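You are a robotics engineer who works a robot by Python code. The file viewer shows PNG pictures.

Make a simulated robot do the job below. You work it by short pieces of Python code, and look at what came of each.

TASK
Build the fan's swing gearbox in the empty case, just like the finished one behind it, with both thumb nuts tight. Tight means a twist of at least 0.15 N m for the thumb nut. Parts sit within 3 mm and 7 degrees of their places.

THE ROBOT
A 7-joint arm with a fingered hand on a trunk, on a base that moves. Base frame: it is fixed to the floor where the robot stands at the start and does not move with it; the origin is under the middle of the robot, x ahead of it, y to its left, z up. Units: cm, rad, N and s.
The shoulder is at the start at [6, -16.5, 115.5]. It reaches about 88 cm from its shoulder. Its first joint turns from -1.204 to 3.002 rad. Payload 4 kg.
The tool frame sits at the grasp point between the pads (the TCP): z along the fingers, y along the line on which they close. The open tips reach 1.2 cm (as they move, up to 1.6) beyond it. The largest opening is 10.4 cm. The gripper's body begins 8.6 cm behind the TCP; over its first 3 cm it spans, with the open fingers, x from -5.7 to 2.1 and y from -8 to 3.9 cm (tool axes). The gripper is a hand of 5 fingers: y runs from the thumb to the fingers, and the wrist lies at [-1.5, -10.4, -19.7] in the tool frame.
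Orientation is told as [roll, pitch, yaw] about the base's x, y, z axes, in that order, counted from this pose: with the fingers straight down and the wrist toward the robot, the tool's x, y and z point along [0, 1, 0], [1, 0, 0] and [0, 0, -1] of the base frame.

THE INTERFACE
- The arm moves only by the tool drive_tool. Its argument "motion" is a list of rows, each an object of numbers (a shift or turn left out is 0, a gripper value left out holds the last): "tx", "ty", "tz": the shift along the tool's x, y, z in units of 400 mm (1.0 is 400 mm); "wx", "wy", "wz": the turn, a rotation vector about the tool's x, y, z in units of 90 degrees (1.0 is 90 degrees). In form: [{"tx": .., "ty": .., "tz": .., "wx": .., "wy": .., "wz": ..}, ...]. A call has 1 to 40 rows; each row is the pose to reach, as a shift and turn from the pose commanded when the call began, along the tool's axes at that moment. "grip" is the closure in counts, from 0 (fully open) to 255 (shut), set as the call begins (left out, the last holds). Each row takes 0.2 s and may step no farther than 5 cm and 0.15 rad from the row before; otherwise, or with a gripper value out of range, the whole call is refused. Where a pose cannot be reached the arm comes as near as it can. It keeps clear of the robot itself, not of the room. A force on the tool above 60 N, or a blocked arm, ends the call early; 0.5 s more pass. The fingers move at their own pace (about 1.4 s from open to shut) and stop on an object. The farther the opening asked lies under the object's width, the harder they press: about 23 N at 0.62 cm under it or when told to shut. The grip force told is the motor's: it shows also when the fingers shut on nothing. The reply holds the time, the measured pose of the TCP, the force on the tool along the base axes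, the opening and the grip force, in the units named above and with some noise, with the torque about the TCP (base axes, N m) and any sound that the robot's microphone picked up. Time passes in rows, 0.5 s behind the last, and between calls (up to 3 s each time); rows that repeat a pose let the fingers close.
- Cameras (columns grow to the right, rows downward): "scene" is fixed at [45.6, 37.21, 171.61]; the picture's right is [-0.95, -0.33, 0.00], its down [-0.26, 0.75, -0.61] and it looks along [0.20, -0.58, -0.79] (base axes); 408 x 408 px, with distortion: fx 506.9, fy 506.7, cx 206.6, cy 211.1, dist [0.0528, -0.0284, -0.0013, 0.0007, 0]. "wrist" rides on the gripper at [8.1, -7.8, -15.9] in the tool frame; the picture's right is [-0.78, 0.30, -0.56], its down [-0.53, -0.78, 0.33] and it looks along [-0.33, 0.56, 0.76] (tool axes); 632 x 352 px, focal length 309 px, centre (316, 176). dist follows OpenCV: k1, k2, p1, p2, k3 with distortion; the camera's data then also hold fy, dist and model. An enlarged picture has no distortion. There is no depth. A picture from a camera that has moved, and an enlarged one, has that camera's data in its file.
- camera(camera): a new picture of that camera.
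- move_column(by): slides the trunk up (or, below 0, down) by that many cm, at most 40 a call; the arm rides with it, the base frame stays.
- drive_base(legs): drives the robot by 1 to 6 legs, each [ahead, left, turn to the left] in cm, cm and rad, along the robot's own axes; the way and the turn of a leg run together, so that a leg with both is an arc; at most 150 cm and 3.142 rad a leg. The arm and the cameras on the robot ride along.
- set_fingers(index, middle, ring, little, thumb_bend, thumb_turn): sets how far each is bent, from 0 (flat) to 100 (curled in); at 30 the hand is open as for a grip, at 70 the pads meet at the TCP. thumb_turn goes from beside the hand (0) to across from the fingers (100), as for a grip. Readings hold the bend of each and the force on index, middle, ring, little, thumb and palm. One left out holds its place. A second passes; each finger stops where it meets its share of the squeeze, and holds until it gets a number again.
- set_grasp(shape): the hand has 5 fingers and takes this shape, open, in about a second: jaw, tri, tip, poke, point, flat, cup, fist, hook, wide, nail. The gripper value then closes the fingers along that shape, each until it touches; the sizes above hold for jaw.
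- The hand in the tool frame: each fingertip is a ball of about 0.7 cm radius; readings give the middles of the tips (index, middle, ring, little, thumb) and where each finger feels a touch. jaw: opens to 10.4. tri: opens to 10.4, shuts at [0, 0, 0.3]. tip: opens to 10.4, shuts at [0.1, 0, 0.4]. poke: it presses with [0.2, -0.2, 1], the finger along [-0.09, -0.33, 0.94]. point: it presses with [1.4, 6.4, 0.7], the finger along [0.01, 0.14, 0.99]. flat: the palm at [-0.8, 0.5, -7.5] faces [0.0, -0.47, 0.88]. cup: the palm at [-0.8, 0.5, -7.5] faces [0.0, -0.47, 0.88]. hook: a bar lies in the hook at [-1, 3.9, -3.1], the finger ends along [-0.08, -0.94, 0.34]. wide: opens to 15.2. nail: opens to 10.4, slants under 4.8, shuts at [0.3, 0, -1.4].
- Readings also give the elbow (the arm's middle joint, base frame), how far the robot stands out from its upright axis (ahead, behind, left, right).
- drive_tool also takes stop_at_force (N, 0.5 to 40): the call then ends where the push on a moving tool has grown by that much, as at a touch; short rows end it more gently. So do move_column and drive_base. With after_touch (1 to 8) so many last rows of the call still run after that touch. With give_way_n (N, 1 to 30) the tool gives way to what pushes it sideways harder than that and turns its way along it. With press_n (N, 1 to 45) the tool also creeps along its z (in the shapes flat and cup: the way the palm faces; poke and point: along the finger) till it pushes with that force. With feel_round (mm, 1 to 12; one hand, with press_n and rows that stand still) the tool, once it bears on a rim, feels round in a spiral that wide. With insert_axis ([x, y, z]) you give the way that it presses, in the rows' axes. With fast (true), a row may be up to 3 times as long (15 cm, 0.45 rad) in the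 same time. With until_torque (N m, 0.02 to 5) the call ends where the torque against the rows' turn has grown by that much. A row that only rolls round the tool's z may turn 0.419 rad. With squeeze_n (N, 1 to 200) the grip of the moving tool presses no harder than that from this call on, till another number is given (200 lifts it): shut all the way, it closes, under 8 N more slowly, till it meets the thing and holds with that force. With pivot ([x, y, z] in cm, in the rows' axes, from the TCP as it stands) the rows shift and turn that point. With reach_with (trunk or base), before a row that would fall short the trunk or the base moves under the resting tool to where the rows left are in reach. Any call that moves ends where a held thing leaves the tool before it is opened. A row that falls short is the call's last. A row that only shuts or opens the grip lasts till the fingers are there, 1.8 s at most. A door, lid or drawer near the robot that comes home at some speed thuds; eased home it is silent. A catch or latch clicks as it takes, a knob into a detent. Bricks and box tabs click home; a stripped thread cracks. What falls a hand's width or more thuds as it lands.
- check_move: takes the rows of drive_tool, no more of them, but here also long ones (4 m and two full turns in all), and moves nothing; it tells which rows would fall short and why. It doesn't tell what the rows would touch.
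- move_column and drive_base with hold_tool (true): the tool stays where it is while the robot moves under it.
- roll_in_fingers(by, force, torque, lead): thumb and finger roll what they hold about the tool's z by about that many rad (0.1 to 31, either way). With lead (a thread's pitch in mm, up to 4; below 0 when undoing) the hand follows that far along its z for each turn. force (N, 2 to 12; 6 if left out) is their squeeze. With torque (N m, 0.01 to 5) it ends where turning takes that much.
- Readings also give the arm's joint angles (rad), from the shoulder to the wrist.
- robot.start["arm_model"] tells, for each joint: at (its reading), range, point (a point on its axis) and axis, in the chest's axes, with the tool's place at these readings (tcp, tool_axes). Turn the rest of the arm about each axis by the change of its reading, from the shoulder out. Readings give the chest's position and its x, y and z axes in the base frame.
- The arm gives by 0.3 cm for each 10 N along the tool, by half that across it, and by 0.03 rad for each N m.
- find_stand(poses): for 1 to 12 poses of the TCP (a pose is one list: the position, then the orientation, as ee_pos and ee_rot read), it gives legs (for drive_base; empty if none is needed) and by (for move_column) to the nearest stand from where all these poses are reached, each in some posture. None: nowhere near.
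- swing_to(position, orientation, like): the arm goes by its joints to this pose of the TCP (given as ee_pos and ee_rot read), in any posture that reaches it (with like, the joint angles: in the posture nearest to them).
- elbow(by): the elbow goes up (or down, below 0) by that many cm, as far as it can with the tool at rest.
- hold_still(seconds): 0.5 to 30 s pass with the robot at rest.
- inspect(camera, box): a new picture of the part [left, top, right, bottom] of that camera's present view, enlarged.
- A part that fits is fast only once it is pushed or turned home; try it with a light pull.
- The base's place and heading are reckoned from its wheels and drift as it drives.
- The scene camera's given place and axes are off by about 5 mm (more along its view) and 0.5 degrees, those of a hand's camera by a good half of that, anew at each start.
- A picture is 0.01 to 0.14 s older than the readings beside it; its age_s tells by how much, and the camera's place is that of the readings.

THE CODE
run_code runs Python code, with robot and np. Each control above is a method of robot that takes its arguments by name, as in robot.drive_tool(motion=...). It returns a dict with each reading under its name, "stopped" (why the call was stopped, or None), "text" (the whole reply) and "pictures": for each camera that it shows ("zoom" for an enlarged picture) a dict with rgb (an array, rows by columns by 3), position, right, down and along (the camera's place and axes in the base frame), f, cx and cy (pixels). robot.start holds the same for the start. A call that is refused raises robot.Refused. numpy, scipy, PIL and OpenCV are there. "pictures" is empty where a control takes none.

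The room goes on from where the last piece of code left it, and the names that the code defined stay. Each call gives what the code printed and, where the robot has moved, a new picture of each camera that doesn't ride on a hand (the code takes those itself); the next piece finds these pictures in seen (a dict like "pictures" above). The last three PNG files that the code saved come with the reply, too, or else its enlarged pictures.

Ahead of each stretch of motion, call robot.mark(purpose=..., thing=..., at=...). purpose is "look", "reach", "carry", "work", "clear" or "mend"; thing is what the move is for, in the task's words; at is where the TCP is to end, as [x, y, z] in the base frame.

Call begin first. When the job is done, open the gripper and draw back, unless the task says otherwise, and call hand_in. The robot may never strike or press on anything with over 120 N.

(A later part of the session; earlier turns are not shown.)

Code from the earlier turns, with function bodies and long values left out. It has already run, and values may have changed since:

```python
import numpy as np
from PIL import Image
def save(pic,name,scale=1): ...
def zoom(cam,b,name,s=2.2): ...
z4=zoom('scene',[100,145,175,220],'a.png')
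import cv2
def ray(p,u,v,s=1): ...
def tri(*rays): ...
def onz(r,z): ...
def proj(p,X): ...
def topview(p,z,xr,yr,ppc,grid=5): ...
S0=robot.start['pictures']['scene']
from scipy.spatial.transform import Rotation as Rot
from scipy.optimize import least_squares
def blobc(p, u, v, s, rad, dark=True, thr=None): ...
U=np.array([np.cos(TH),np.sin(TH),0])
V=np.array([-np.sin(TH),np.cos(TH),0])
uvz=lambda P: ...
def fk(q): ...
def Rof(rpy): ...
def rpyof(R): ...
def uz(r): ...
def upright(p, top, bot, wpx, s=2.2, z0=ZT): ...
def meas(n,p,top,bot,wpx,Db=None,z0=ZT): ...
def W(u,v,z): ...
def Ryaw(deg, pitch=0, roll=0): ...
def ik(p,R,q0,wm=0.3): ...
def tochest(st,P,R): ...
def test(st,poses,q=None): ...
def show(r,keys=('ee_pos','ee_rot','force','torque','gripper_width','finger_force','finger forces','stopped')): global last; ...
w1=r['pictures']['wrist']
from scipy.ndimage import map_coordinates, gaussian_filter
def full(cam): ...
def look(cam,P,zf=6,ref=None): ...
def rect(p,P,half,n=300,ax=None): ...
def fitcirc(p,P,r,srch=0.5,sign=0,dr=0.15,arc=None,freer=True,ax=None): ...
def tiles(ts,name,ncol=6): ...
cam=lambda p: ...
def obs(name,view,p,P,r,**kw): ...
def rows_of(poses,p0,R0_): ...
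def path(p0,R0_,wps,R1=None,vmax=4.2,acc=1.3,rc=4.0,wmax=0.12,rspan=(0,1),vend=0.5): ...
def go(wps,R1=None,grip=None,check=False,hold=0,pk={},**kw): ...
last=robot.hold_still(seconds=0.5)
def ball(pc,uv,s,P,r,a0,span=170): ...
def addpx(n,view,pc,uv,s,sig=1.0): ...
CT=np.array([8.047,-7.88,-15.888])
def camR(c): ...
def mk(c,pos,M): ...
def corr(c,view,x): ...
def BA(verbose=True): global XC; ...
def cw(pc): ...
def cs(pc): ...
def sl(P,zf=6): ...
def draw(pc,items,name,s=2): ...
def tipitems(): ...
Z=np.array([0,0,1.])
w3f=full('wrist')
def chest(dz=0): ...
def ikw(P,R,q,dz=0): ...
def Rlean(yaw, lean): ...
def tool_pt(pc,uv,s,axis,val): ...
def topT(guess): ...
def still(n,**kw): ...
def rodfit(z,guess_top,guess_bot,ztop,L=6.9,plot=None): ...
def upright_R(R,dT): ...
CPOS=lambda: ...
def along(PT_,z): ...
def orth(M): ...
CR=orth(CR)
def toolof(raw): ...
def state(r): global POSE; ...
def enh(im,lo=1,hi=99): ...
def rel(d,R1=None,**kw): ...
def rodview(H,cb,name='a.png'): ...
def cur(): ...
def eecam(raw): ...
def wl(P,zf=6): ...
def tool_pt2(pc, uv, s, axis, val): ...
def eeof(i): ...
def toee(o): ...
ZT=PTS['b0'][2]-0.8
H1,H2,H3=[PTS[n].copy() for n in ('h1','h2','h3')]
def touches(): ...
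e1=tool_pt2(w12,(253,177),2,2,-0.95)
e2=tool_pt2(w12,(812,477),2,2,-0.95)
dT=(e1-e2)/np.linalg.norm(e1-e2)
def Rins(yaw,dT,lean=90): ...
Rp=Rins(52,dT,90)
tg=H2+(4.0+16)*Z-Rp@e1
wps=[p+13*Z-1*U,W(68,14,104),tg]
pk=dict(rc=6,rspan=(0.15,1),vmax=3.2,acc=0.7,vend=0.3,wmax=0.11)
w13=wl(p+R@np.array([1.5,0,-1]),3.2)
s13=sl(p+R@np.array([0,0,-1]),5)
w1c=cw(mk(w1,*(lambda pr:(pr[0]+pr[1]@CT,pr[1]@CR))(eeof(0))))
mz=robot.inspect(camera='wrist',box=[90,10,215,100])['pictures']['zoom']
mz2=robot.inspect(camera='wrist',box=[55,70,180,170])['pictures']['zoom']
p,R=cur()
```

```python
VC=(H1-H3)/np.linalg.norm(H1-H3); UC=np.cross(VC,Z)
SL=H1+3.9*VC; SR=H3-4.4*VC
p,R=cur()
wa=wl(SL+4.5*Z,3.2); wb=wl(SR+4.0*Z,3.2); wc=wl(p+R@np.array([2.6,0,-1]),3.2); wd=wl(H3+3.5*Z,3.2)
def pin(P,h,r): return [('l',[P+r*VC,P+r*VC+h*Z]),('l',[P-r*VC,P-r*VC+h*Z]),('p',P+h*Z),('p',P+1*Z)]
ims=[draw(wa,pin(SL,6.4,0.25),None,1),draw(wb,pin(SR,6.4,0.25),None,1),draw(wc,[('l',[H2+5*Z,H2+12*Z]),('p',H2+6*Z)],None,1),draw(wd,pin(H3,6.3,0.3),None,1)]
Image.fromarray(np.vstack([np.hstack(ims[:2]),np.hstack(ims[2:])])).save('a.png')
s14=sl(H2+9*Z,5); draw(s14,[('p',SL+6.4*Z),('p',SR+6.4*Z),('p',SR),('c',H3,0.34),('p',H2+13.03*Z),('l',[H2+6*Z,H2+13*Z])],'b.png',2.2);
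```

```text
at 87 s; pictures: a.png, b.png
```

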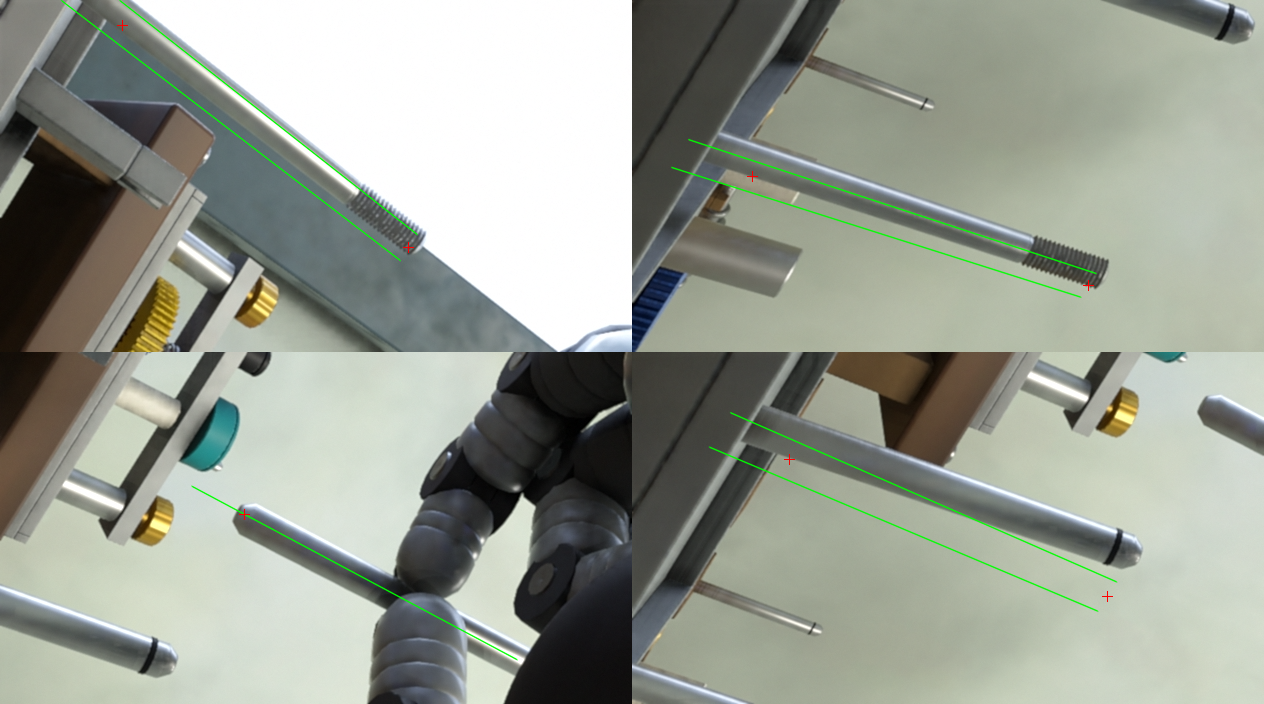

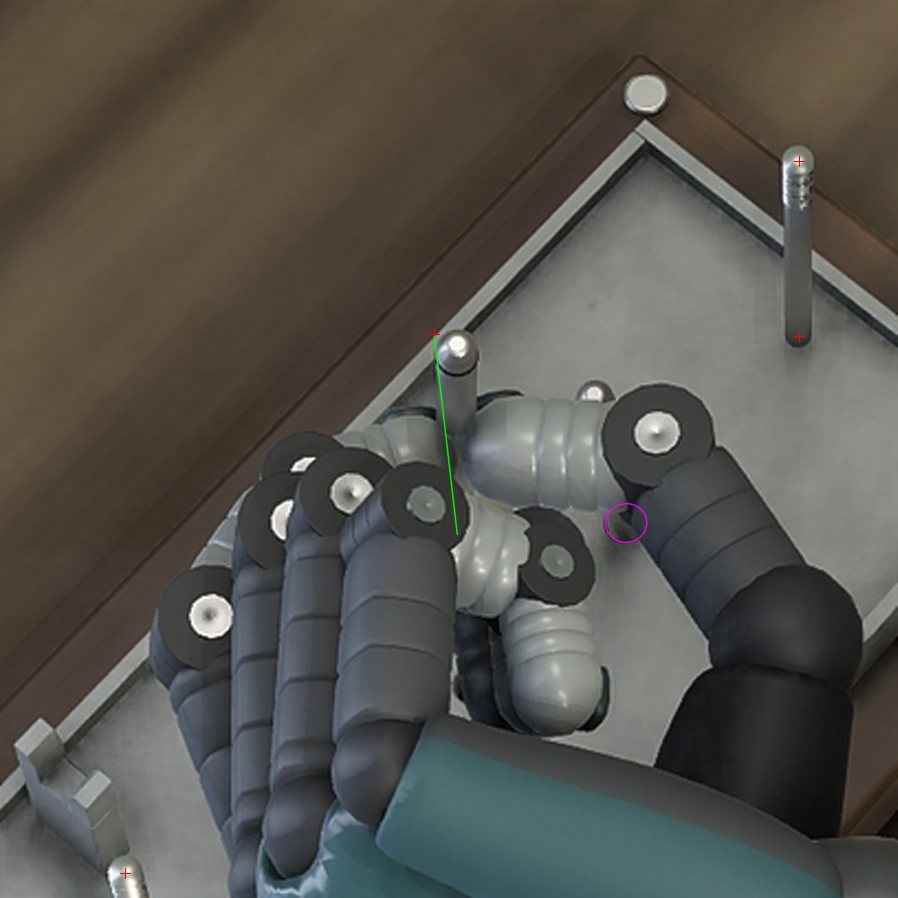

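```python
def midline(pc,a,b,w,n=14):
    """centre points of a bar seen from pixel a to pixel b, about w px wide"""
    a=np.array(a,float);b=np.array(b,float); d=(b-a)/np.linalg.norm(b-a); nn=np.array([-d[1],d[0]])
    img=gaussian_filter(pc['rgb'].astype(float),(0.7,0.7,0)); out=[];ws=[]
    s=np.arange(-w*0.85,w*0.85,0.25)
    for t in np.linspace(0,1,n):
        c=a+t*(b-a); pr=0
        for k in (-2,-1,0,1,2):
            uv=c+k*d+s[:,None]*nn; pr=pr+np.stack([map_coordinates(img[...,j],[uv[:,1],uv[:,0]],order=1,mode='nearest') for j in range(3)],-1)
        g=np.linalg.norm(np.gradient(pr,axis=0),axis=1)
        # outermost clear edges
        def edge(idx):
            gg=g[idx]; thr=0.35*gg.max(); 
            for k in range(1,len(gg)-1):
                if gg[k]>thr and gg[k]>=gg[k-1] and gg[k]>=gg[k+1]: return s[idx][k]
            return np.nan
        e1=edge(np.where(s<-0.25*w)[0]); e2=edge(np.where(s>0.25*w)[0][::-1])
        out.append(c+nn*(e1+e2)/2); ws.append(e2-e1)
    out=np.array(out); ws=np.array(ws); ok=np.isfinite(ws)
    fit=np.polyval(np.polyfit(np.arange(n)[ok],ws[ok],1),np.arange(n)); ok&=np.abs(ws-fit)<1.5
    return out[ok],ws[ok]
mL,wL_=midline(wa,(215,82),(345,182),27); mR,wR_=midline(wb,(200,180),(385,245),25)
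m3,w3_=midline(wd,(150,86),(470,190),36); mr1,wr1=midline(wc,(270,179),(380,236),34,8); mr2,wr2=midline(wc,(475,283),(510,302),27,4)
ms,ws_=midline(s14,(207.5,174),(208,186),18.5,5)
print(len(mL),wL_,len(mR),wR_,len(m3),w3_,wr1,wr2,ms,ws_)
def ldist(pc,pts,A,B):
    a,b=proj(pc,A),proj(pc,B); d=(b-a)/np.linalg.norm(b-a); return (pts-a)@np.array([-d[1],d[0]])
tp3=fitcirc(s14,onz(ray(s14,595,391,2.2),90.9),0.16,srch=0.05,freer=False)[0]; uv3=proj(s14,tp3)
tpr=fitcirc(s14,onz(ray(s14,457,345,2.2),97.5),0.16,srch=0.05,freer=False)[0]; uvr=proj(s14,tpr)
def f(x,show=False):
    t=x[0:3]; Rr=Rot.from_rotvec(x[3:6]).as_matrix(); cc=lambda pc:mk(pc,pc['position']+t,Rr@camR(pc))
    hs=x[6]; T3=x[7:10]; A=x[10:13]; B=x[13:16]
    o=[ldist(cc(wa),mL,SL,SL+6*Z)/2,ldist(cc(wb),mR,SR,SR+6*Z)/2,ldist(cc(wd),m3,H3+(T3-H3)*[0.08,0.08,0],T3)/3,
       (proj(cc(wa),SL+hs*Z)-[418,243])/2,(proj(cc(wb),SR+hs*Z)-[473,275])/2,(proj(cc(wd),T3)-[509,200])/2,(proj(s14,T3)-uv3),
       ldist(cc(wc),np.r_[mr1,mr2],A,B),(proj(cc(wc),A)-[239,163])/1.5,proj(s14,B)-uvr,ldist(s14,ms,A,B)/0.7,[(np.linalg.norm(A-B)-7.05)/0.04],t/0.3,x[3:6]/0.003]
    mid=A+(B-A)*3.7/7.05; mt=R.T@(Rr.T@(mid-wc['position']-t)+wc['position']-p); o.append([(mt[2]+0.95)/0.08])
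    if show: print([np.round(np.abs(k).max(),1) for k in o],mt)
    return np.concatenate(o)
x0=np.r_[np.zeros(6),6.6,tp3,H2+6*Z,H2+13*Z]; s=least_squares(f,x0,loss='soft_l1'); x=s.x; f(x,True)
sd=np.sqrt(np.diag(np.linalg.inv(s.jac.T@s.jac)))
print('view offset',uvz(x[:3]),x[3:6],'stud h',x[6],'h3 top',uvz(x[7:10]-H3)); A=x[10:13];B=x[13:16]; print('tip',uvz(A-H2),sd[10:13],'top',uvz(B-H2),sd[13:16])
```

```text
14 [30.75 30.5  30.5  30.25 30.25 30.   30.   29.75 29.75 29.25 29.   27.
 26.75 26.5 ] 8 [30.   30.25 29.5  29.5  29.5  32.   31.75 31.5 ] 14 [43.   41.75 41.5  41.   40.25 39.75 39.5  38.   37.75 37.25 37.   36.5
 36.   35.5 ] [34.75 34.75 34.25 34.5  34.   33.75 33.25] [34.75 31.75 31.5  31.25] [[205.102 177.105]] [23.]
[np.float64(0.6), np.float64(0.5), np.float64(0.4), np.float64(0.9), np.float64(0.8), np.float64(1.9), np.float64(0.1), np.float64(1.5), np.float64(0.6), np.float64(0.3), np.float64(0.9), np.float64(0.1), np.float64(0.6), np.float64(0.4), np.float64(1.8)] [ 0.084 -0.13  -0.809]
view offset [-0.129 -0.142 -0.129] [ 0.001  0.    -0.001] stud h 6.428748024694921 h3 top [-0.14   0.723  6.264]
tip [ 0.541 -0.358  5.982] [0.178 0.126 0.149] top [-0.335 -0.102 12.969] [0.049 0.05  0.133]
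at 87 s; pictures: none, as the robot has not moved
```

```python
s15=sl(H2+11.5*Z,6); crop=s15['rgb'][140:260,150:270]; Image.fromarray(cv2.resize(crop,None,fx=8,fy=8,interpolation=cv2.INTER_CUBIC)).save('a.png')
def sil(pc,A,B,r,ts):
    """silhouette points (both sides) of a rod, and the image normal"""
    ax=(B-A)/np.linalg.norm(B-A); out=[]
    for t in ts:
        c=A+t*ax; v=c-pc['position']; v-=ax*(v@ax); D=np.linalg.norm(v); v/=D; n=np.cross(ax,v); k=r/D
        out.append([proj(pc,c+s_*n*r*np.sqrt(1-k*k)-v*r*k) for s_ in (1,-1)])
    return np.array(out)
def edges(pc,A,B,r,ts,w=4,sides=(0,1)):
    S=sil(pc,A,B,r,ts); img=gaussian_filter(pc['rgb'].astype(float),(0.7,0.7,0)); d=proj(pc,B)-proj(pc,A); d/=np.linalg.norm(d); nn=np.array([-d[1],d[0]]); out=[]
    s=np.arange(-w,w+.01,0.2)
    for i,t in enumerate(ts):
        for sd_ in sides:
            c=S[i,sd_]; pr=0
            for k in (-2,-1,0,1,2):
                uv=c+k*d+s[:,None]*nn; pr=pr+np.stack([map_coordinates(img[...,j],[uv[:,1],uv[:,0]],order=1,mode='nearest') for j in range(3)],-1)
            g=np.linalg.norm(np.gradient(pr,axis=0),axis=1); k=g.argmax()
            if 0<k<len(s)-1:
                ww=np.clip(g-0.75*g[k],0,None)*(np.abs(s-s[k])<2); out.append((t,sd_,c+nn*(ww@s)/ww.sum(),nn))
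    return out
def eres(pc,A,B,r,E): return np.array([(sil(pc,A,B,r,[t])[0,sd_]-uv)@nn for t,sd_,uv,nn in E])
cc=lambda pc,x=x:mk(pc,pc['position']+x[:3],Rot.from_rotvec(x[3:6]).as_matrix()@camR(pc))
we=wl(p+R@np.array([2.4,-0.3,-1]),6); wf=wl(H3+4.8*Z+0.5*V,6)
A1=A-0.3*U; Es=edges(s15,A1,B,0.3,np.linspace(4.3,6.3,11),w=3.5); Ee=edges(cc(we),A1,B,0.3,np.linspace(0.45,2.7,14),w=6); Ef=edges(cc(wf),H3+(x[7:10]-H3)*[0.08,0.08,0],x[7:10],0.3,np.linspace(3.2,5.6,12),w=6)
Ec=edges(cc(wc),A1,B,0.3,np.linspace(5.2,6.0,5),w=4)
for nme,pc,E in (('s',s15,Es),('e',we,Ee),('f',wf,Ef)):
    im=cv2.resize(pc['rgb'],None,fx=3,fy=3,interpolation=cv2.INTER_CUBIC)
    for t,sd_,uv,nn in E: cv2.circle(im,tuple(int(round(k)) for k in (uv+.5)*3-.5),2,(255,0,0),-1)
    c=((np.mean([e[2] for e in E],0))*3).astype(int); globals()['im_'+nme]=cv2.getRectSubPix(im,(600,500),(float(c[0]),float(c[1])))
Image.fromarray(np.hstack([im_s[:,150:450],im_e,im_f])).save('b.png')
```

```text
at 87 s; pictures: a.png, b.png
```

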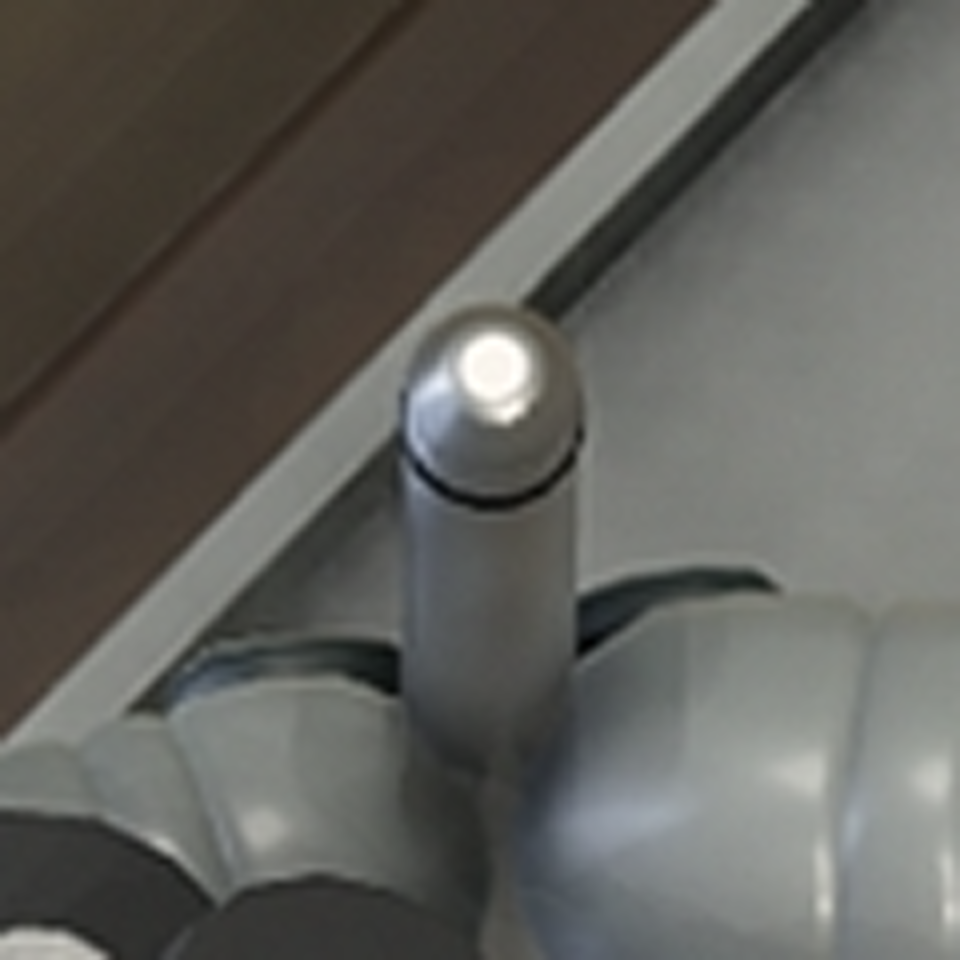

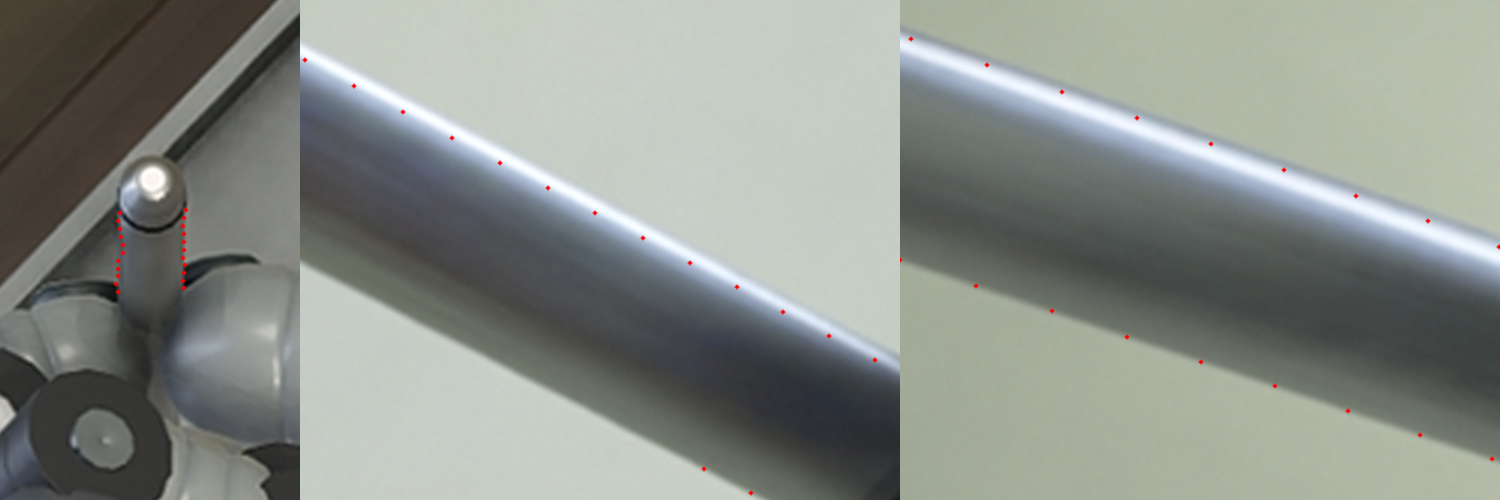

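```python
ms15=(np.array([(492,425),(490.5,500),(489,600),(488,670)])+.5)/8-.5+[150,140]; uvr15=(np.array([494,368])+.5)/8-.5+[150,140]
def f(x,show=False):
    t=x[0:3]; Rr=Rot.from_rotvec(x[3:6]).as_matrix(); cc=lambda pc:mk(pc,pc['position']+t,Rr@camR(pc))
    hs=x[6]; T3=x[7:10]; A=x[10:13]; B=x[13:16]
    o=[ldist(cc(wa),mL,SL,SL+6*Z)/2,ldist(cc(wb),mR,SR,SR+6*Z)/2,ldist(cc(wd),m3,H3+(T3-H3)*[0.08,0.08,0],T3)/3,
       (proj(cc(wa),SL+hs*Z)-[418,243])/2,(proj(cc(wb),SR+hs*Z)-[473,275])/2,(proj(cc(wd),T3)-[509,200])/2,(proj(s14,T3)-uv3),
       ldist(cc(wc),np.r_[mr1,mr2],A,B)/1.5,(proj(cc(wc),A)-[239,163])/1.5,(proj(s15,B)-uvr15)/0.3,ldist(s15,ms15,A,B)/0.3,[(np.linalg.norm(A-B)-7.05)/0.04],t/0.3,x[3:6]/0.003]
    mid=A+(B-A)*3.7/7.05; mt=R.T@(Rr.T@(mid-wc['position']-t)+wc['position']-p); o.append([(mt[2]+0.97)/0.07])
    if show: print([float(np.round(np.abs(k).max(),1)) for k in o],mt)
    return np.concatenate(o)
s=least_squares(f,x,loss='soft_l1'); x=s.x; f(x,True)
sd=np.sqrt(np.diag(np.linalg.inv(s.jac.T@s.jac)))
print('view offset',uvz(x[:3]),x[3:6],'stud h',x[6],'h3 top',uvz(x[7:10]-H3)); A=x[10:13];B=x[13:16]; print('tip',uvz(A-H2),sd[10:13],'top',uvz(B-H2),sd[13:16])
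```

```text
[0.6, 0.5, 0.4, 0.7, 0.5, 1.7, 0.2, 1.0, 0.5, 0.3, 0.2, 0.0, 0.6, 0.7, 1.1] [ 0.118 -0.174 -0.896]
view offset [-0.126 -0.138 -0.04 ] [ 0.002 -0.001 -0.001] stud h 6.521302734156501 h3 top [-0.17   0.737  6.341]
tip [ 0.355 -0.317  6.024] [0.031 0.036 0.111] top [-0.349 -0.111 13.037] [0.024 0.045 0.107]
at 87 s; pictures: none, as the robot has not moved
```

```python
p,R=cur(); off=x[:3].copy()
AT=R.T@(A-off-p); BT=R.T@(B-off-p); print(AT,BT)
Rn=upright_R(R,AT-BT); tg=H2+3.6*Z-off-Rn@AT; print(uvz(tg-p),np.degrees(rpyof(Rn)))
go([tg],Rn,pk=dict(vmax=0.6,acc=0.3,vend=0.2),hold=1)
def sideviews():
    global wa,wb,wc,wd,s15,p,R
    p,R=cur(); o=off
    wa=wl(SL-o+4.5*Z,3.2); wb=wl(SR-o+4.0*Z,3.2); wc=wl(p+R@np.array([2.6,0,-1]),3.2); s15=sl(p+R@BT+o,6)
    ims=[draw(wa,[('l',[SL-o,SL-o+6.5*Z])],None,1),draw(wb,[('l',[SR-o,SR-o+6.5*Z])],None,1),draw(wc,[('l',[p+R@AT,p+R@BT],(255,255,0)),('l',[H2-o,H2-o+3*Z])],None,1)]
    c=proj(s15,p+R@BT+o).astype(int); global c15; c15=c-[40,15]
    crop=cv2.resize(s15['rgb'][c15[1]:c15[1]+70,c15[0]:c15[0]+80],None,fx=10,fy=10,interpolation=cv2.INTER_CUBIC)
    Image.fromarray(np.vstack([np.hstack(ims[:2]),np.hstack([ims[2],np.zeros_like(ims[2])])])).save('a.png'); Image.fromarray(crop).save('b.png'); print(c15)
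sideviews()
```

```text
[ 3.809 -0.296 -0.514] [-3.206 -0.112 -1.209]
[ 0.024  0.206 -2.497] [-84.344  -1.501  30.228]
uvz [56.783 27.172 91.91 ] rpy [-84.5  -1.4  51.8] F [-0.2, -0.3, -0.7] T [0.02, -0.02, -0.02] w 0.05 ff 5.3 [3.5, 0.1, 0.0, 0.0, 3.6, 0.0] tips [0.44, 0.56, -1.41] [0.26, -1.03, -1.59] elbow [ 48.  16. 120.] q [ 2.13 -0.03 -2.3   2.26 -2.3   2.01 -1.95] stop None
   >> touch: [[0.1, 0.01, -0.98], -, -, -, [0.22, -0.51, -1.01]]
   >> joints allow a turn about the tool's z of: [0.524, -0.873]
[163 187]
at 88 s; pictures: scene, a.png, b.png
```

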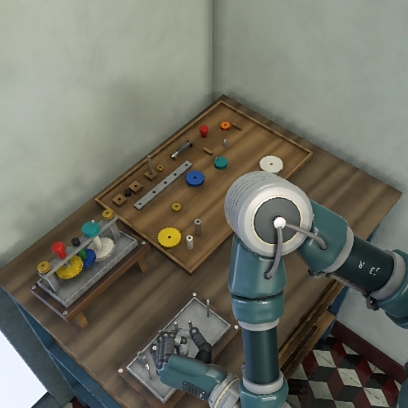

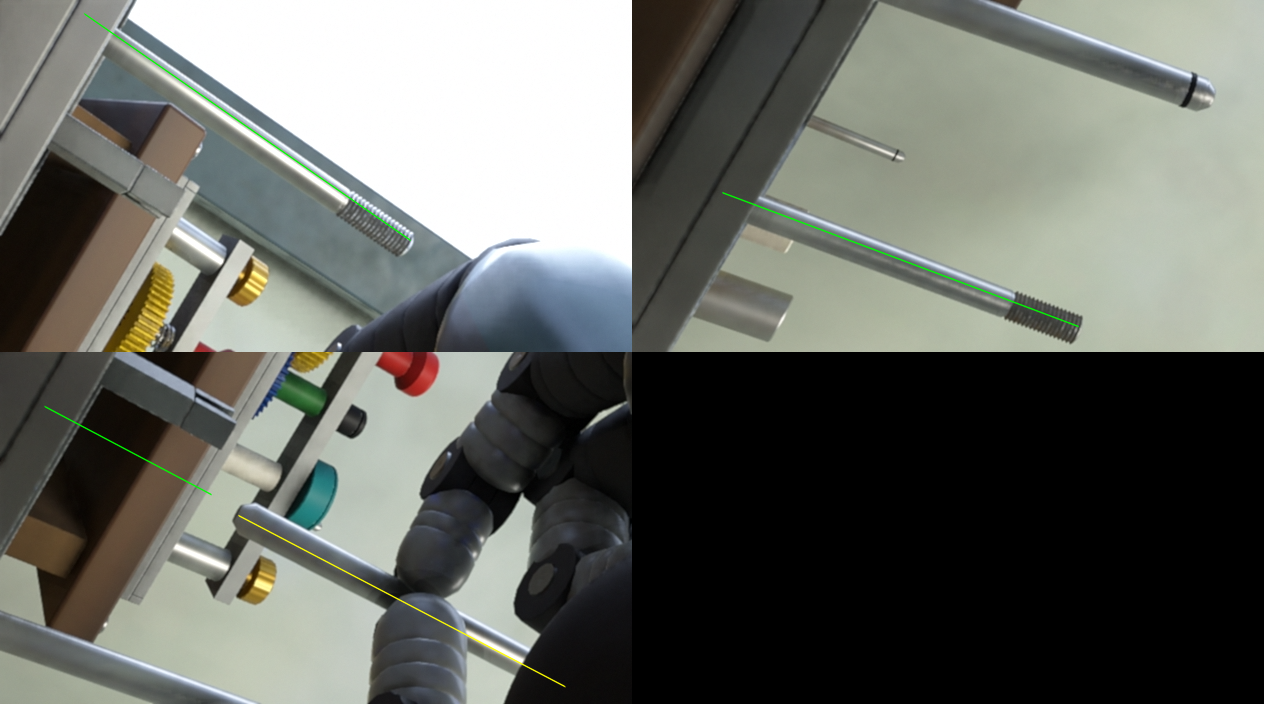

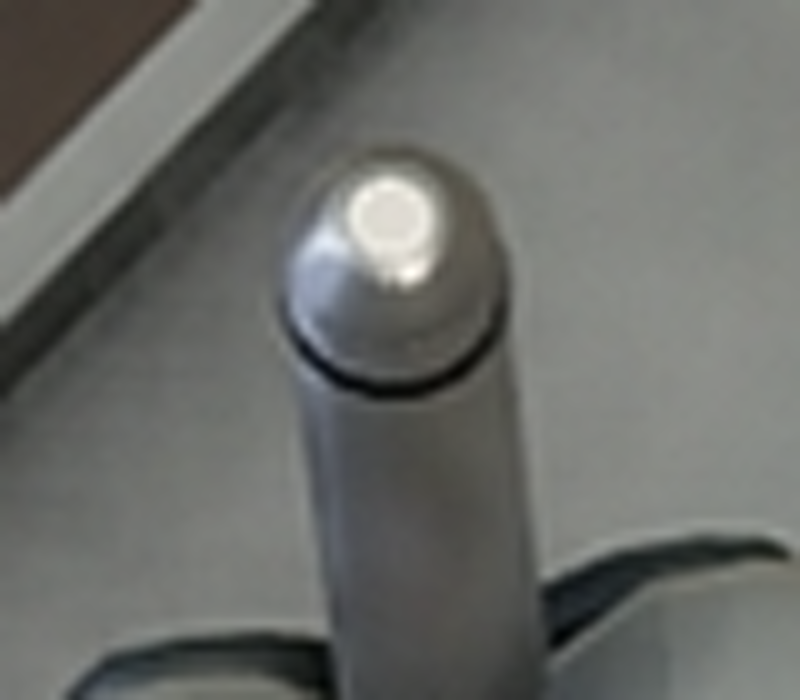

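```python
mL,_=midline(wa,(215,112),(335,194),30); mR,_=midline(wb,(190,236),(370,299),30)
uvr15=(np.array([392,214])+.5)/10-.5+c15; ms15=(np.array([(396,287),(410,420),(438,620)])+.5)/10-.5+c15
def f2(y,show=False):
    t=y[0:3]; Rr=Rot.from_rotvec(y[3:6]).as_matrix(); cc=lambda pc:mk(pc,pc['position']+t,Rr@camR(pc))
    tw=lambda T:wc['position']+t+Rr@(p+R@T-wc['position']); A=tw(AT+[0,0.5*y[6],y[6]]); B=tw(BT+[0,0.5*y[7],y[7]])
    o=[ldist(cc(wa),mL,SL,SL+6*Z)/2,ldist(cc(wb),mR,SR,SR+6*Z)/2,(proj(cc(wa),SL+6.52*Z)-[406,245])/2,(proj(cc(wb),SR+6.52*Z)-[447,329])/2,
       (proj(s15,B)-uvr15)/0.3,ldist(s15,ms15,A,B)/0.3,(t-off)/0.15,y[3:6]/0.003,y[6:8]/0.06]
    if show: print([float(np.round(np.abs(k).max(),1)) for k in o]); return A,B
    return np.concatenate(o)
y=least_squares(f2,np.r_[off,np.zeros(5)],loss='soft_l1').x; A,B=f2(y,True); print(uvz(y[:3]),y[3:],'tip',uvz(A-H2),'top',uvz(B-H2))
```

```text
[0.3, 0.6, 1.7, 1.0, 0.7, 1.3, 1.0, 0.4, 0.5]
[-0.161  0.004 -0.086] [-0.001  0.001 -0.001  0.028 -0.005] tip [0.074 0.003 3.551] top [ 0.033  0.035 10.605]
at 88 s; pictures: none, as the robot has not moved
```

```python
p,R=cur(); print('camera corner',uvz(p+R@np.array((10.3,-6.8,-15.2))-4.2*Z),'flange',uvz(p+R@np.array((-1.5,-7.1,-15.3))-4.2*Z))
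z0=p[2]
state(robot.move_column(by=-4.2,stop_at_force=2)); p,R=cur(); print('went',z0-p[2])
s16=sl(H2+5*Z,6); draw(s16,[('p',H2+6.3*Z),('c',H2,0.34)],'a.png',2);
```

```text
camera corner [40.047 31.987 78.76 ] flange [40.497 30.877 90.503]
uvz [56.773 27.168 87.6  ] rpy [-84.5  -1.4  51.8] F [-0.1, -0.1, 0.8] T [0.0, 0.03, -0.01] w 0.05 ff 6.0 [3.6, 0.0, 0.0, 0.0, 3.8, 0.0] tips [0.44, 0.56, -1.41] [0.26, -1.03, -1.59] elbow [ 49.  16. 116.] q [ 2.13 -0.03 -2.3   2.26 -2.3   2.01 -1.95] stop None
   >> touch: [[0.16, -0.04, -1.01], -, -, -, [0.34, -0.48, -1.0]]
went 4.310000000000002
at 92 s; pictures: scene, a.png
```

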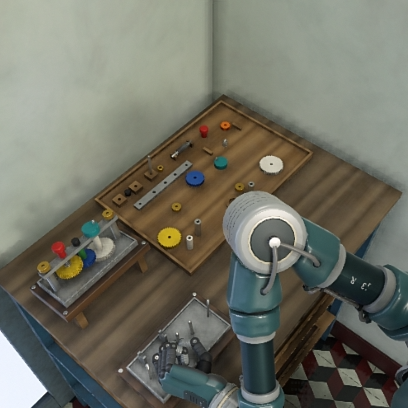

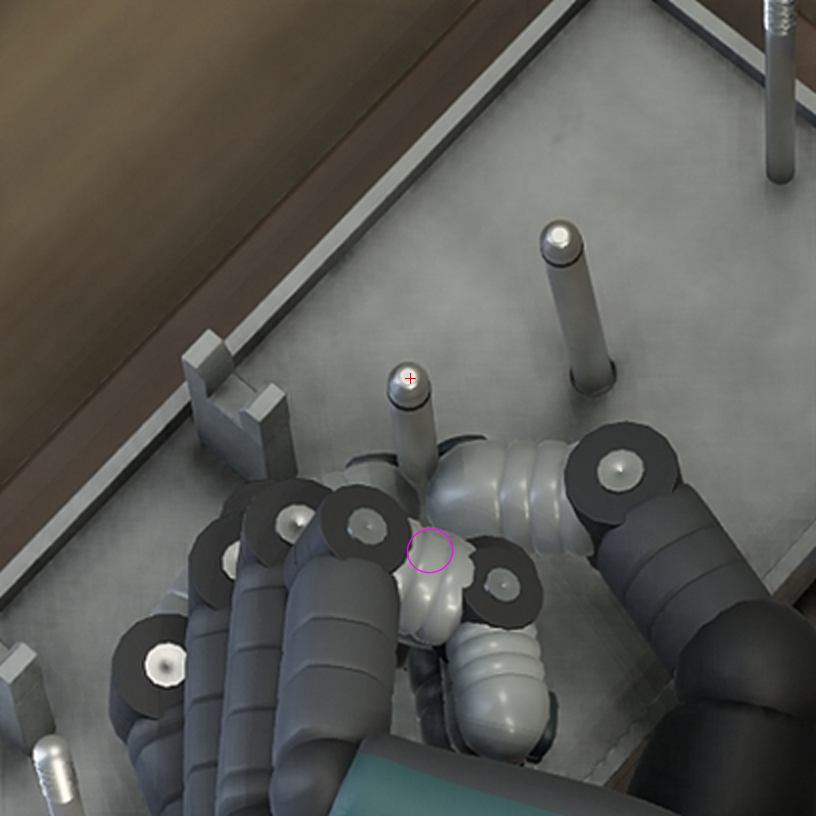

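```python
robot.mark(purpose='clear',thing='dropped shaft',at=list(cur()[0]+16*Z))
still(3,grip=222)
state(robot.move_column(by=16.5))
S3=onz(ray(cs(z4),582,133,2.2),ZT+7.05); print(uvz(S3), uvz(onz(ray(cs(z4),610,342,2.2),ZT+1.2)),uvz(onz(ray(cs(z4),388,285,2.2),ZT+7.05)))
robot.mark(purpose='reach',thing='third shaft',at=list(S3-0.9*Z))
state(robot.set_grasp(shape='tip'))
p,R=cur(); wps=[W(66,16,103),S3+9*Z,S3+2.3*Z-0.1*V]; pk=dict(rc=6,rspan=(0,0.85),vmax=4,wmax=0.125)
go(wps,Ryaw(0),check=True,pk=pk)
```

```text
uvz [56.77  27.177 87.61 ] rpy [-84.5  -1.4  51.8] F [-0.1, 0.3, 0.0] T [0.02, 0.0, 0.03] w 1.31 ff 0.1 [0.0, 0.0, 0.0, 0.1, 0.1, 0.0] tips [0.3, 1.38, -1.44] [0.28, -1.39, -1.54] elbow [ 49.  16. 116.] q [ 2.13 -0.03 -2.3   2.26 -2.3   2.01 -1.95] stop None
   >> mean force: [-0.12, -0.19, -0.13]
   >> joints allow a turn about the tool's z of: [0.524, -0.873]
uvz [ 56.861  27.192 104.14 ] rpy [-84.5  -1.4  51.8] F [-0.5, -0.2, -0.6] T [-0.02, 0.04, 0.0] w 1.31 ff 0.1 [0.0, 0.0, 0.1, 0.0, 0.0, 0.0] tips [0.3, 1.38, -1.44] [0.28, -1.39, -1.54] elbow [ 48.  16. 132.] q [ 2.13 -0.03 -2.3   2.26 -2.3   2.01 -1.96] stop None
[89.254  0.754 89.798] [89.247  0.76  83.948] [89.266  5.741 89.798]
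uvz [ 56.861  27.192 104.17 ] rpy [-84.5  -1.4  51.8] F [-0.4, 0.6, -0.3] T [-0.03, 0.01, -0.03] w 9.31 ff 0.1 [0.0, 0.0, 0.0, 0.0, 0.1, 0.0] tips [0.0, 5.71, 0.3] [0.08, -5.81, 0.21] elbow [ 48.  16. 132.] q [ 2.13 -0.03 -2.3   2.26 -2.3   2.01 -1.96] stop None
22 every row is in reach
fingertips at the last pose, as now bent (base frame): [[88.4, -34.1, 91.8], [82.5, -32.6, 96.8], [81.6, -34.1, 97.7], [81.1, -35.1, 98.3], [77.6, -29.8, 91.9]]
at 97 s; pictures: scene
```

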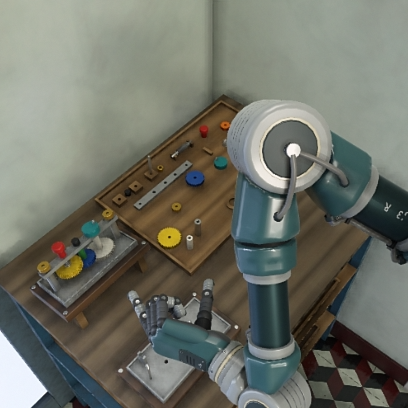

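```python
go(wps,Ryaw(0),pk=pk,grip=210)
p,R=cur(); w14=wl(S3-2.5*Z,5); draw(w14,tipitems()+[('c',S3,0.16),('c',S3-5.85*Z,0.36)],'a.png')
print(uvz(toolof(w14['raw'])[0]-p))
s=sl(H2+3*Z,5); draw(s,[('c',H+6.3*Z,0.16) for H in (H2,H3)],'b.png',2);
```

```text
uvz [89.14   0.634 92.13 ] rpy [ 0.2 -0.1  0.1] F [0.2, -0.4, -0.9] T [0.0, -0.02, 0.02] w 1.62 ff 0.1 [0.0, 0.0, 0.1, 0.1, 0.0, 0.1] tips [0.03, 1.61, 0.38] [-0.06, -1.69, 0.32] elbow [ 51. -15. 119.] q [ 1.8   0.99 -2.07  1.22 -1.79  0.81 -2.37] stop None
   >> joints allow a turn about the tool's z of: [1.571, -0.349]
[0.014 0.003 0.025]
at 104 s; pictures: scene, a.png, b.png
```

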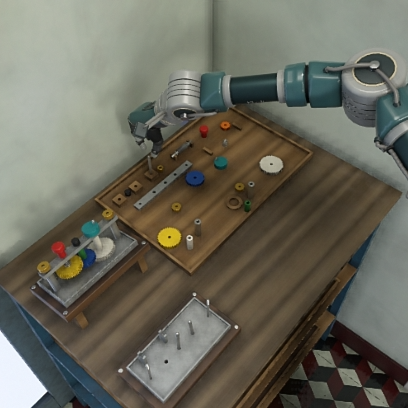

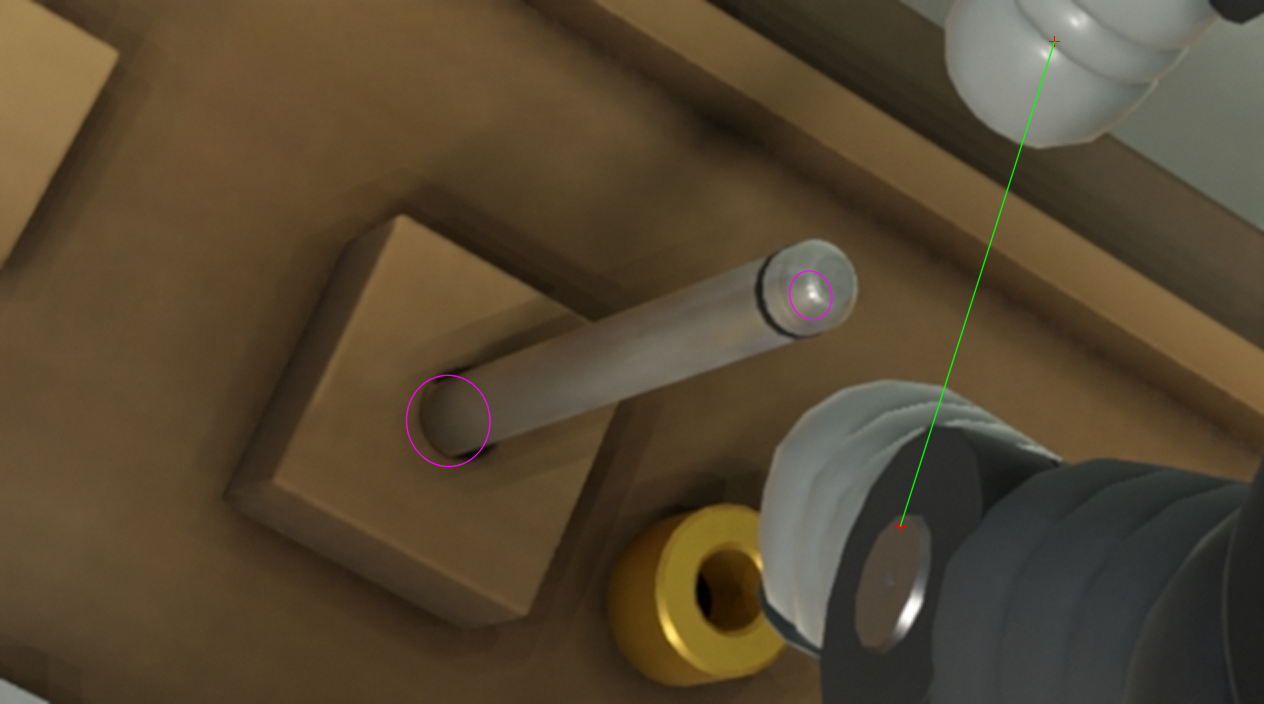

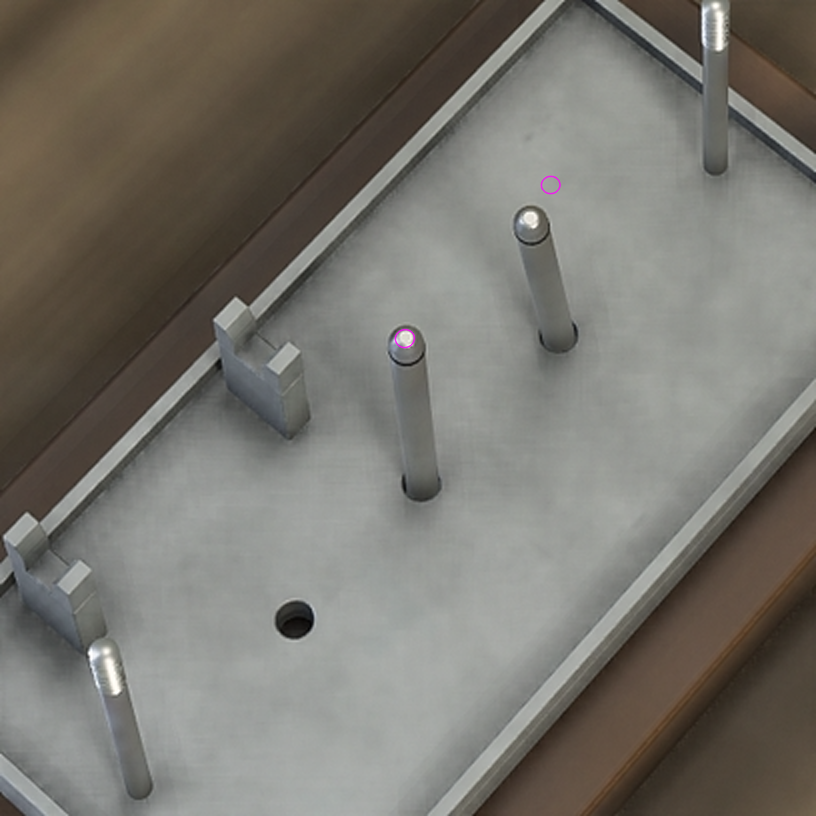

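```python
def vert_from(pc,uv_top,uv_bot,h,z0,s=2,sz=0.1):
    f=lambda P:np.r_[(proj(pc,P)+.5)*s-.5-uv_top,(proj(pc,P-h*Z)+.5)*s-.5-uv_bot,(P[2]-z0)/sz*2]
    return least_squares(f,onz(ray(pc,*uv_top,s),z0)).x
S3=vert_from(w14,np.array([835,283]),np.array([461,413]),5.85,ZT+7.1); print(uvz(S3))
RT=Ryaw(0); PIN=np.array([0.08,-0.09,-0.85])
go([S3-RT@PIN],RT,pk=dict(vmax=0.9,acc=0.4,vend=0.25),hold=1)
p,R=cur(); z=wl(p-0.5*Z,6); draw(z,tipitems()+[('c',S3,0.16)],'a.png'); print(R.T@(S3-p))
c,rr,e,t=fitcirc(z,S3,0.16,srch=0.1,sign=0,freer=False); print(R.T@(c-p))
```

```text
[89.309  0.726 90.002]
uvz [89.389  0.711 89.11 ] rpy [-0.1  0.1 -0.1] F [-0.1, -0.6, -0.7] T [-0.01, 0.01, 0.0] w 1.62 ff 0.0 [0.0, 0.0, 0.0, 0.0, 0.0, 0.0] tips [0.03, 1.61, 0.38] [-0.06, -1.69, 0.32] elbow [ 51. -14. 118.] q [ 1.74  0.97 -2.08  1.18 -1.8   0.76 -2.35] stop None
   >> joints allow a turn about the tool's z of: [1.396, -0.349]
[ 0.014 -0.081 -0.892]
[ 0.109 -0.031 -0.892]
at 106 s; pictures: scene, a.png
```

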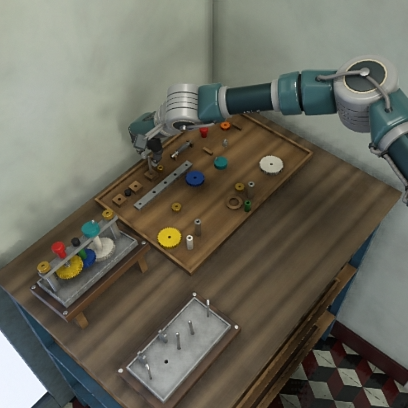

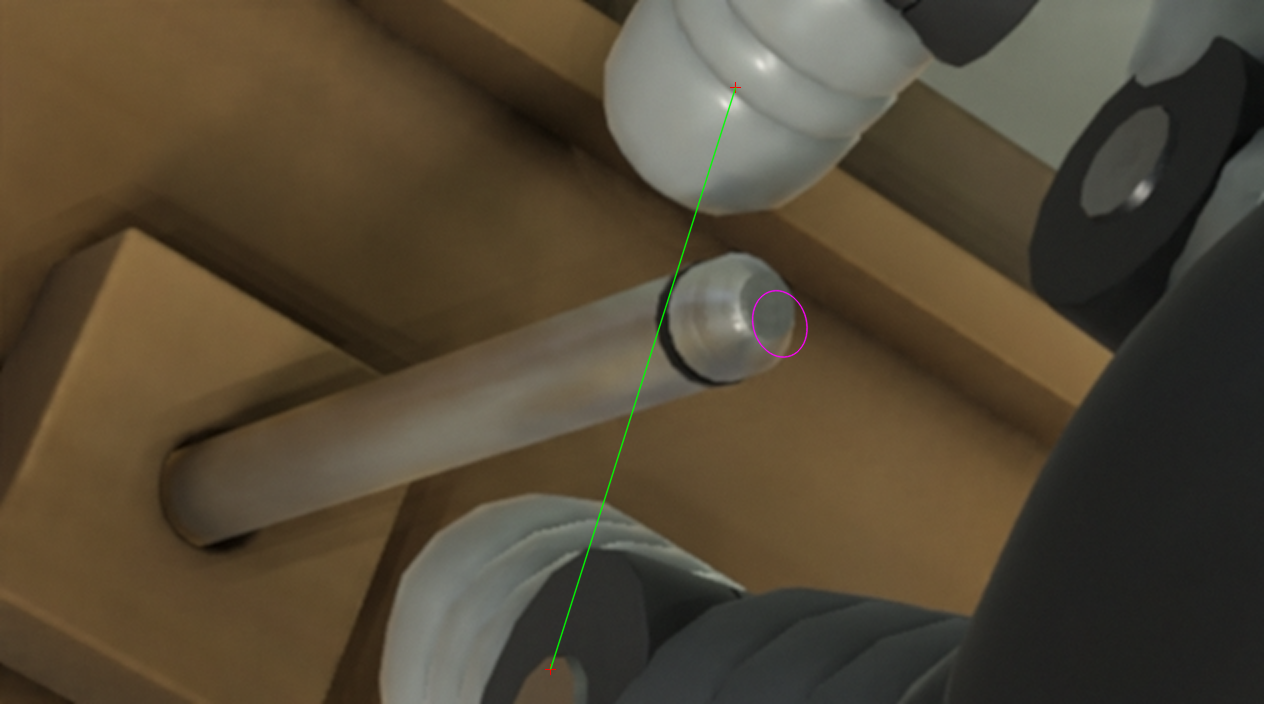

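```python
still(5,grip=255,squeeze_n=3)
tc=last.get('touch'); tp=last['fingertips']
ok=tc and tc[0] and tc[4] and abs((tc[0][0]+tc[4][0])/2-(tp[0][0]+tp[4][0])/2)<0.17
if ok:
    robot.mark(purpose='carry',thing='third shaft',at=list(H1+5.6*Z))
    p,R=cur(); tgt=H1+1.0*Z-RT@np.array([0.08,-0.09,6.25])
    lift=[(p+h*Z,R) for h in (0.3,0.8,1.5)]
    ps=lift+path(p+1.5*Z,R,[p+8*Z,W(72,8,99.3),tgt*[1,1,0]+99.5*Z,tgt],RT,rc=5,vmax=3.4,acc=0.7,vend=0.5)+[(tgt,RT)]
    state(robot.drive_tool(motion=rows_of(ps,p,R)))
    p,R=cur(); w15=wl(p-3.5*Z,4); draw(w15,tipitems()+[('c',H1,0.34),('l',[p+R@[0.08,-0.09,-0.8],p+R@[0.08,-0.09,6.0]],(255,255,0))],'a.png')
```

```text
uvz [89.315  0.681 89.1  ] rpy [-0.1  0.1 -0.1] F [0.2, -0.5, 0.7] T [0.02, -0.02, -0.03] w 0.0 ff 2.6 [3.4, 0.1, 0.0, 0.1, 3.1, 0.0] tips [0.03, 0.69, 0.52] [0.01, -1.12, 0.38] elbow [ 51. -14. 118.] q [ 1.74  0.97 -2.08  1.18 -1.8   0.76 -2.35] stop None
   >> mean force: [-0.18, -0.11, 0.18]
   >> touch: [[0.05, 0.13, 0.46], -, -, -, [0.11, -0.55, 0.34]]
   >> joints allow a turn about the tool's z of: [1.396, -0.349]
uvz [55.902 30.608 91.74 ] rpy [-0.1  0.2 -0.1] F [0.4, 0.4, -0.3] T [0.03, -0.01, 0.0] w 0.0 ff 3.5 [3.1, 0.0, 0.0, 0.1, 3.1, 0.0] tips [0.03, 0.69, 0.52] [0.01, -1.12, 0.38] elbow [ 55.   2. 124.] q [ 1.88  0.47 -2.03  2.14 -2.08  1.47 -1.01] stop None
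   >> touch: [[0.16, 0.16, 0.44], -, -, -, [0.29, -0.52, 0.25]]
   >> joints allow a turn about the tool's z of: [4.712, -1.222]
at 113 s; pictures: scene, a.png
```

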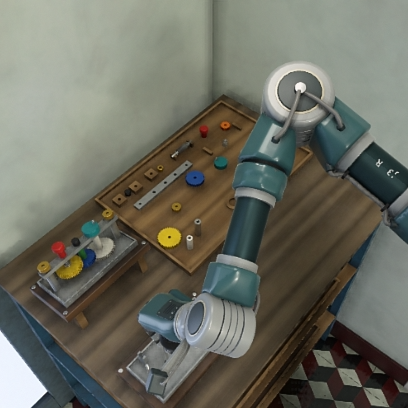

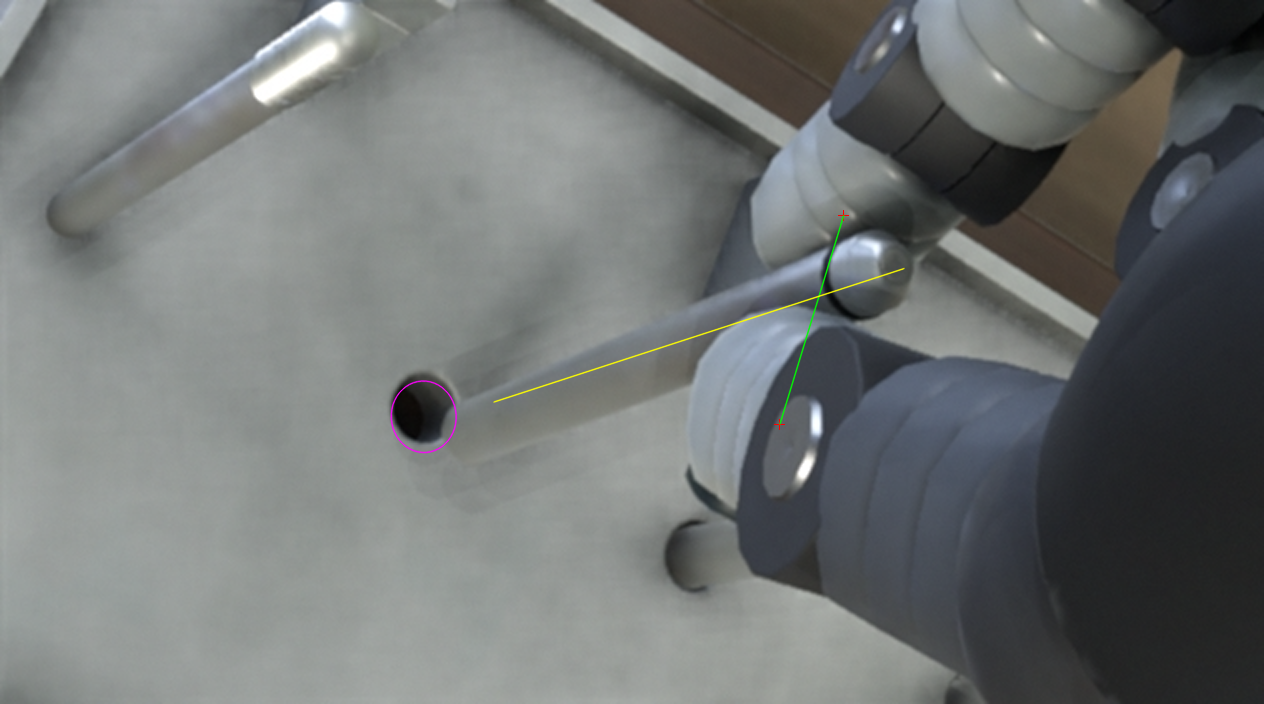

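```python
def solve_rod(z,uvt,uvb,s=2):
    gt=tool_pt2(z,uvt,s,2,-0.8); gb=tool_pt2(z,uvb,s,2,6.0)
    ct,cb,ts=rodfit(z,gt,gb,-0.8); tc=last['touch']; tm=(np.array(tc[0])+np.array(tc[4]))/2
    for dz in (-0.2,-0.1,0,0.1,0.2):
        a,b=along(ct,-0.8+dz),along(cb,6.0+dz); m=a+(b-a)*(tm[2]-a[2])/(b[2]-a[2]); print(dz,a,b,'at touch',m[:2],tm[:2])
    tiles(ts,'b.png'); return ct,cb
ct,cb=solve_rod(w15,(893,262),(471,428))
z=wl(H1+0.5*Z,6); ch,rr,e,t=fitcirc(z,H1,0.34,sign=1,freer=False,srch=0.3); print('hole',uvz(ch),uvz(H1))
```

```text
-0.2 [ 0.258 -0.198 -1.   ] [ 0.234 -0.487  5.8  ] at touch [ 0.253 -0.255] [ 0.225 -0.18 ]
-0.1 [ 0.204 -0.147 -0.9  ] [ 0.198 -0.454  5.9  ] at touch [ 0.203 -0.203] [ 0.225 -0.18 ]
0 [ 0.151 -0.097 -0.8  ] [ 0.161 -0.421  6.   ] at touch [ 0.153 -0.152] [ 0.225 -0.18 ]
0.1 [ 0.097 -0.047 -0.7  ] [ 0.125 -0.388  6.1  ] at touch [ 0.101 -0.099] [ 0.225 -0.18 ]
0.2 [ 0.044  0.004 -0.6  ] [ 0.088 -0.355  6.2  ] at touch [ 0.05  -0.046] [ 0.225 -0.18 ]
hole [55.822 30.869 84.527] [55.747 30.837 84.527]
at 113 s; pictures: b.png
```

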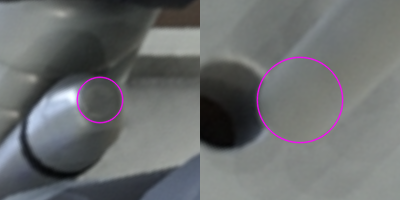

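```python
ct=along(ct,-0.9); cb=along(cb,5.9); p,R=cur(); Rn=upright_R(R,cb-ct)
go([ch+0.45*Z-Rn@cb],Rn,pk=dict(vmax=0.35,acc=0.3,vend=0.2),hold=1)
ch,c2=rodview(ch,cb)
```

```text
uvz [55.904 30.931 90.96 ] rpy [-0.1 -2.8 -0. ] F [-0.6, -0.6, -0.3] T [-0.02, 0.02, 0.06] w 0.0 ff 3.3 [3.3, 0.1, 0.0, 0.0, 3.2, 0.0] tips [0.03, 0.69, 0.52] [0.01, -1.12, 0.38] elbow [ 55.   2. 124.] q [ 1.87  0.44 -2.05  2.15 -2.15  1.5  -0.96] stop None
   >> touch: [[0.2, 0.13, 0.34], -, -, -, [0.2, -0.5, 0.3]]
   >> joints allow a turn about the tool's z of: [4.538, -1.396]
hole [55.732 30.933 84.527] shoulder [55.739 31.117 85.044] diff [-0.007 -0.184 -0.518]
at 114 s; pictures: scene, a.png
```

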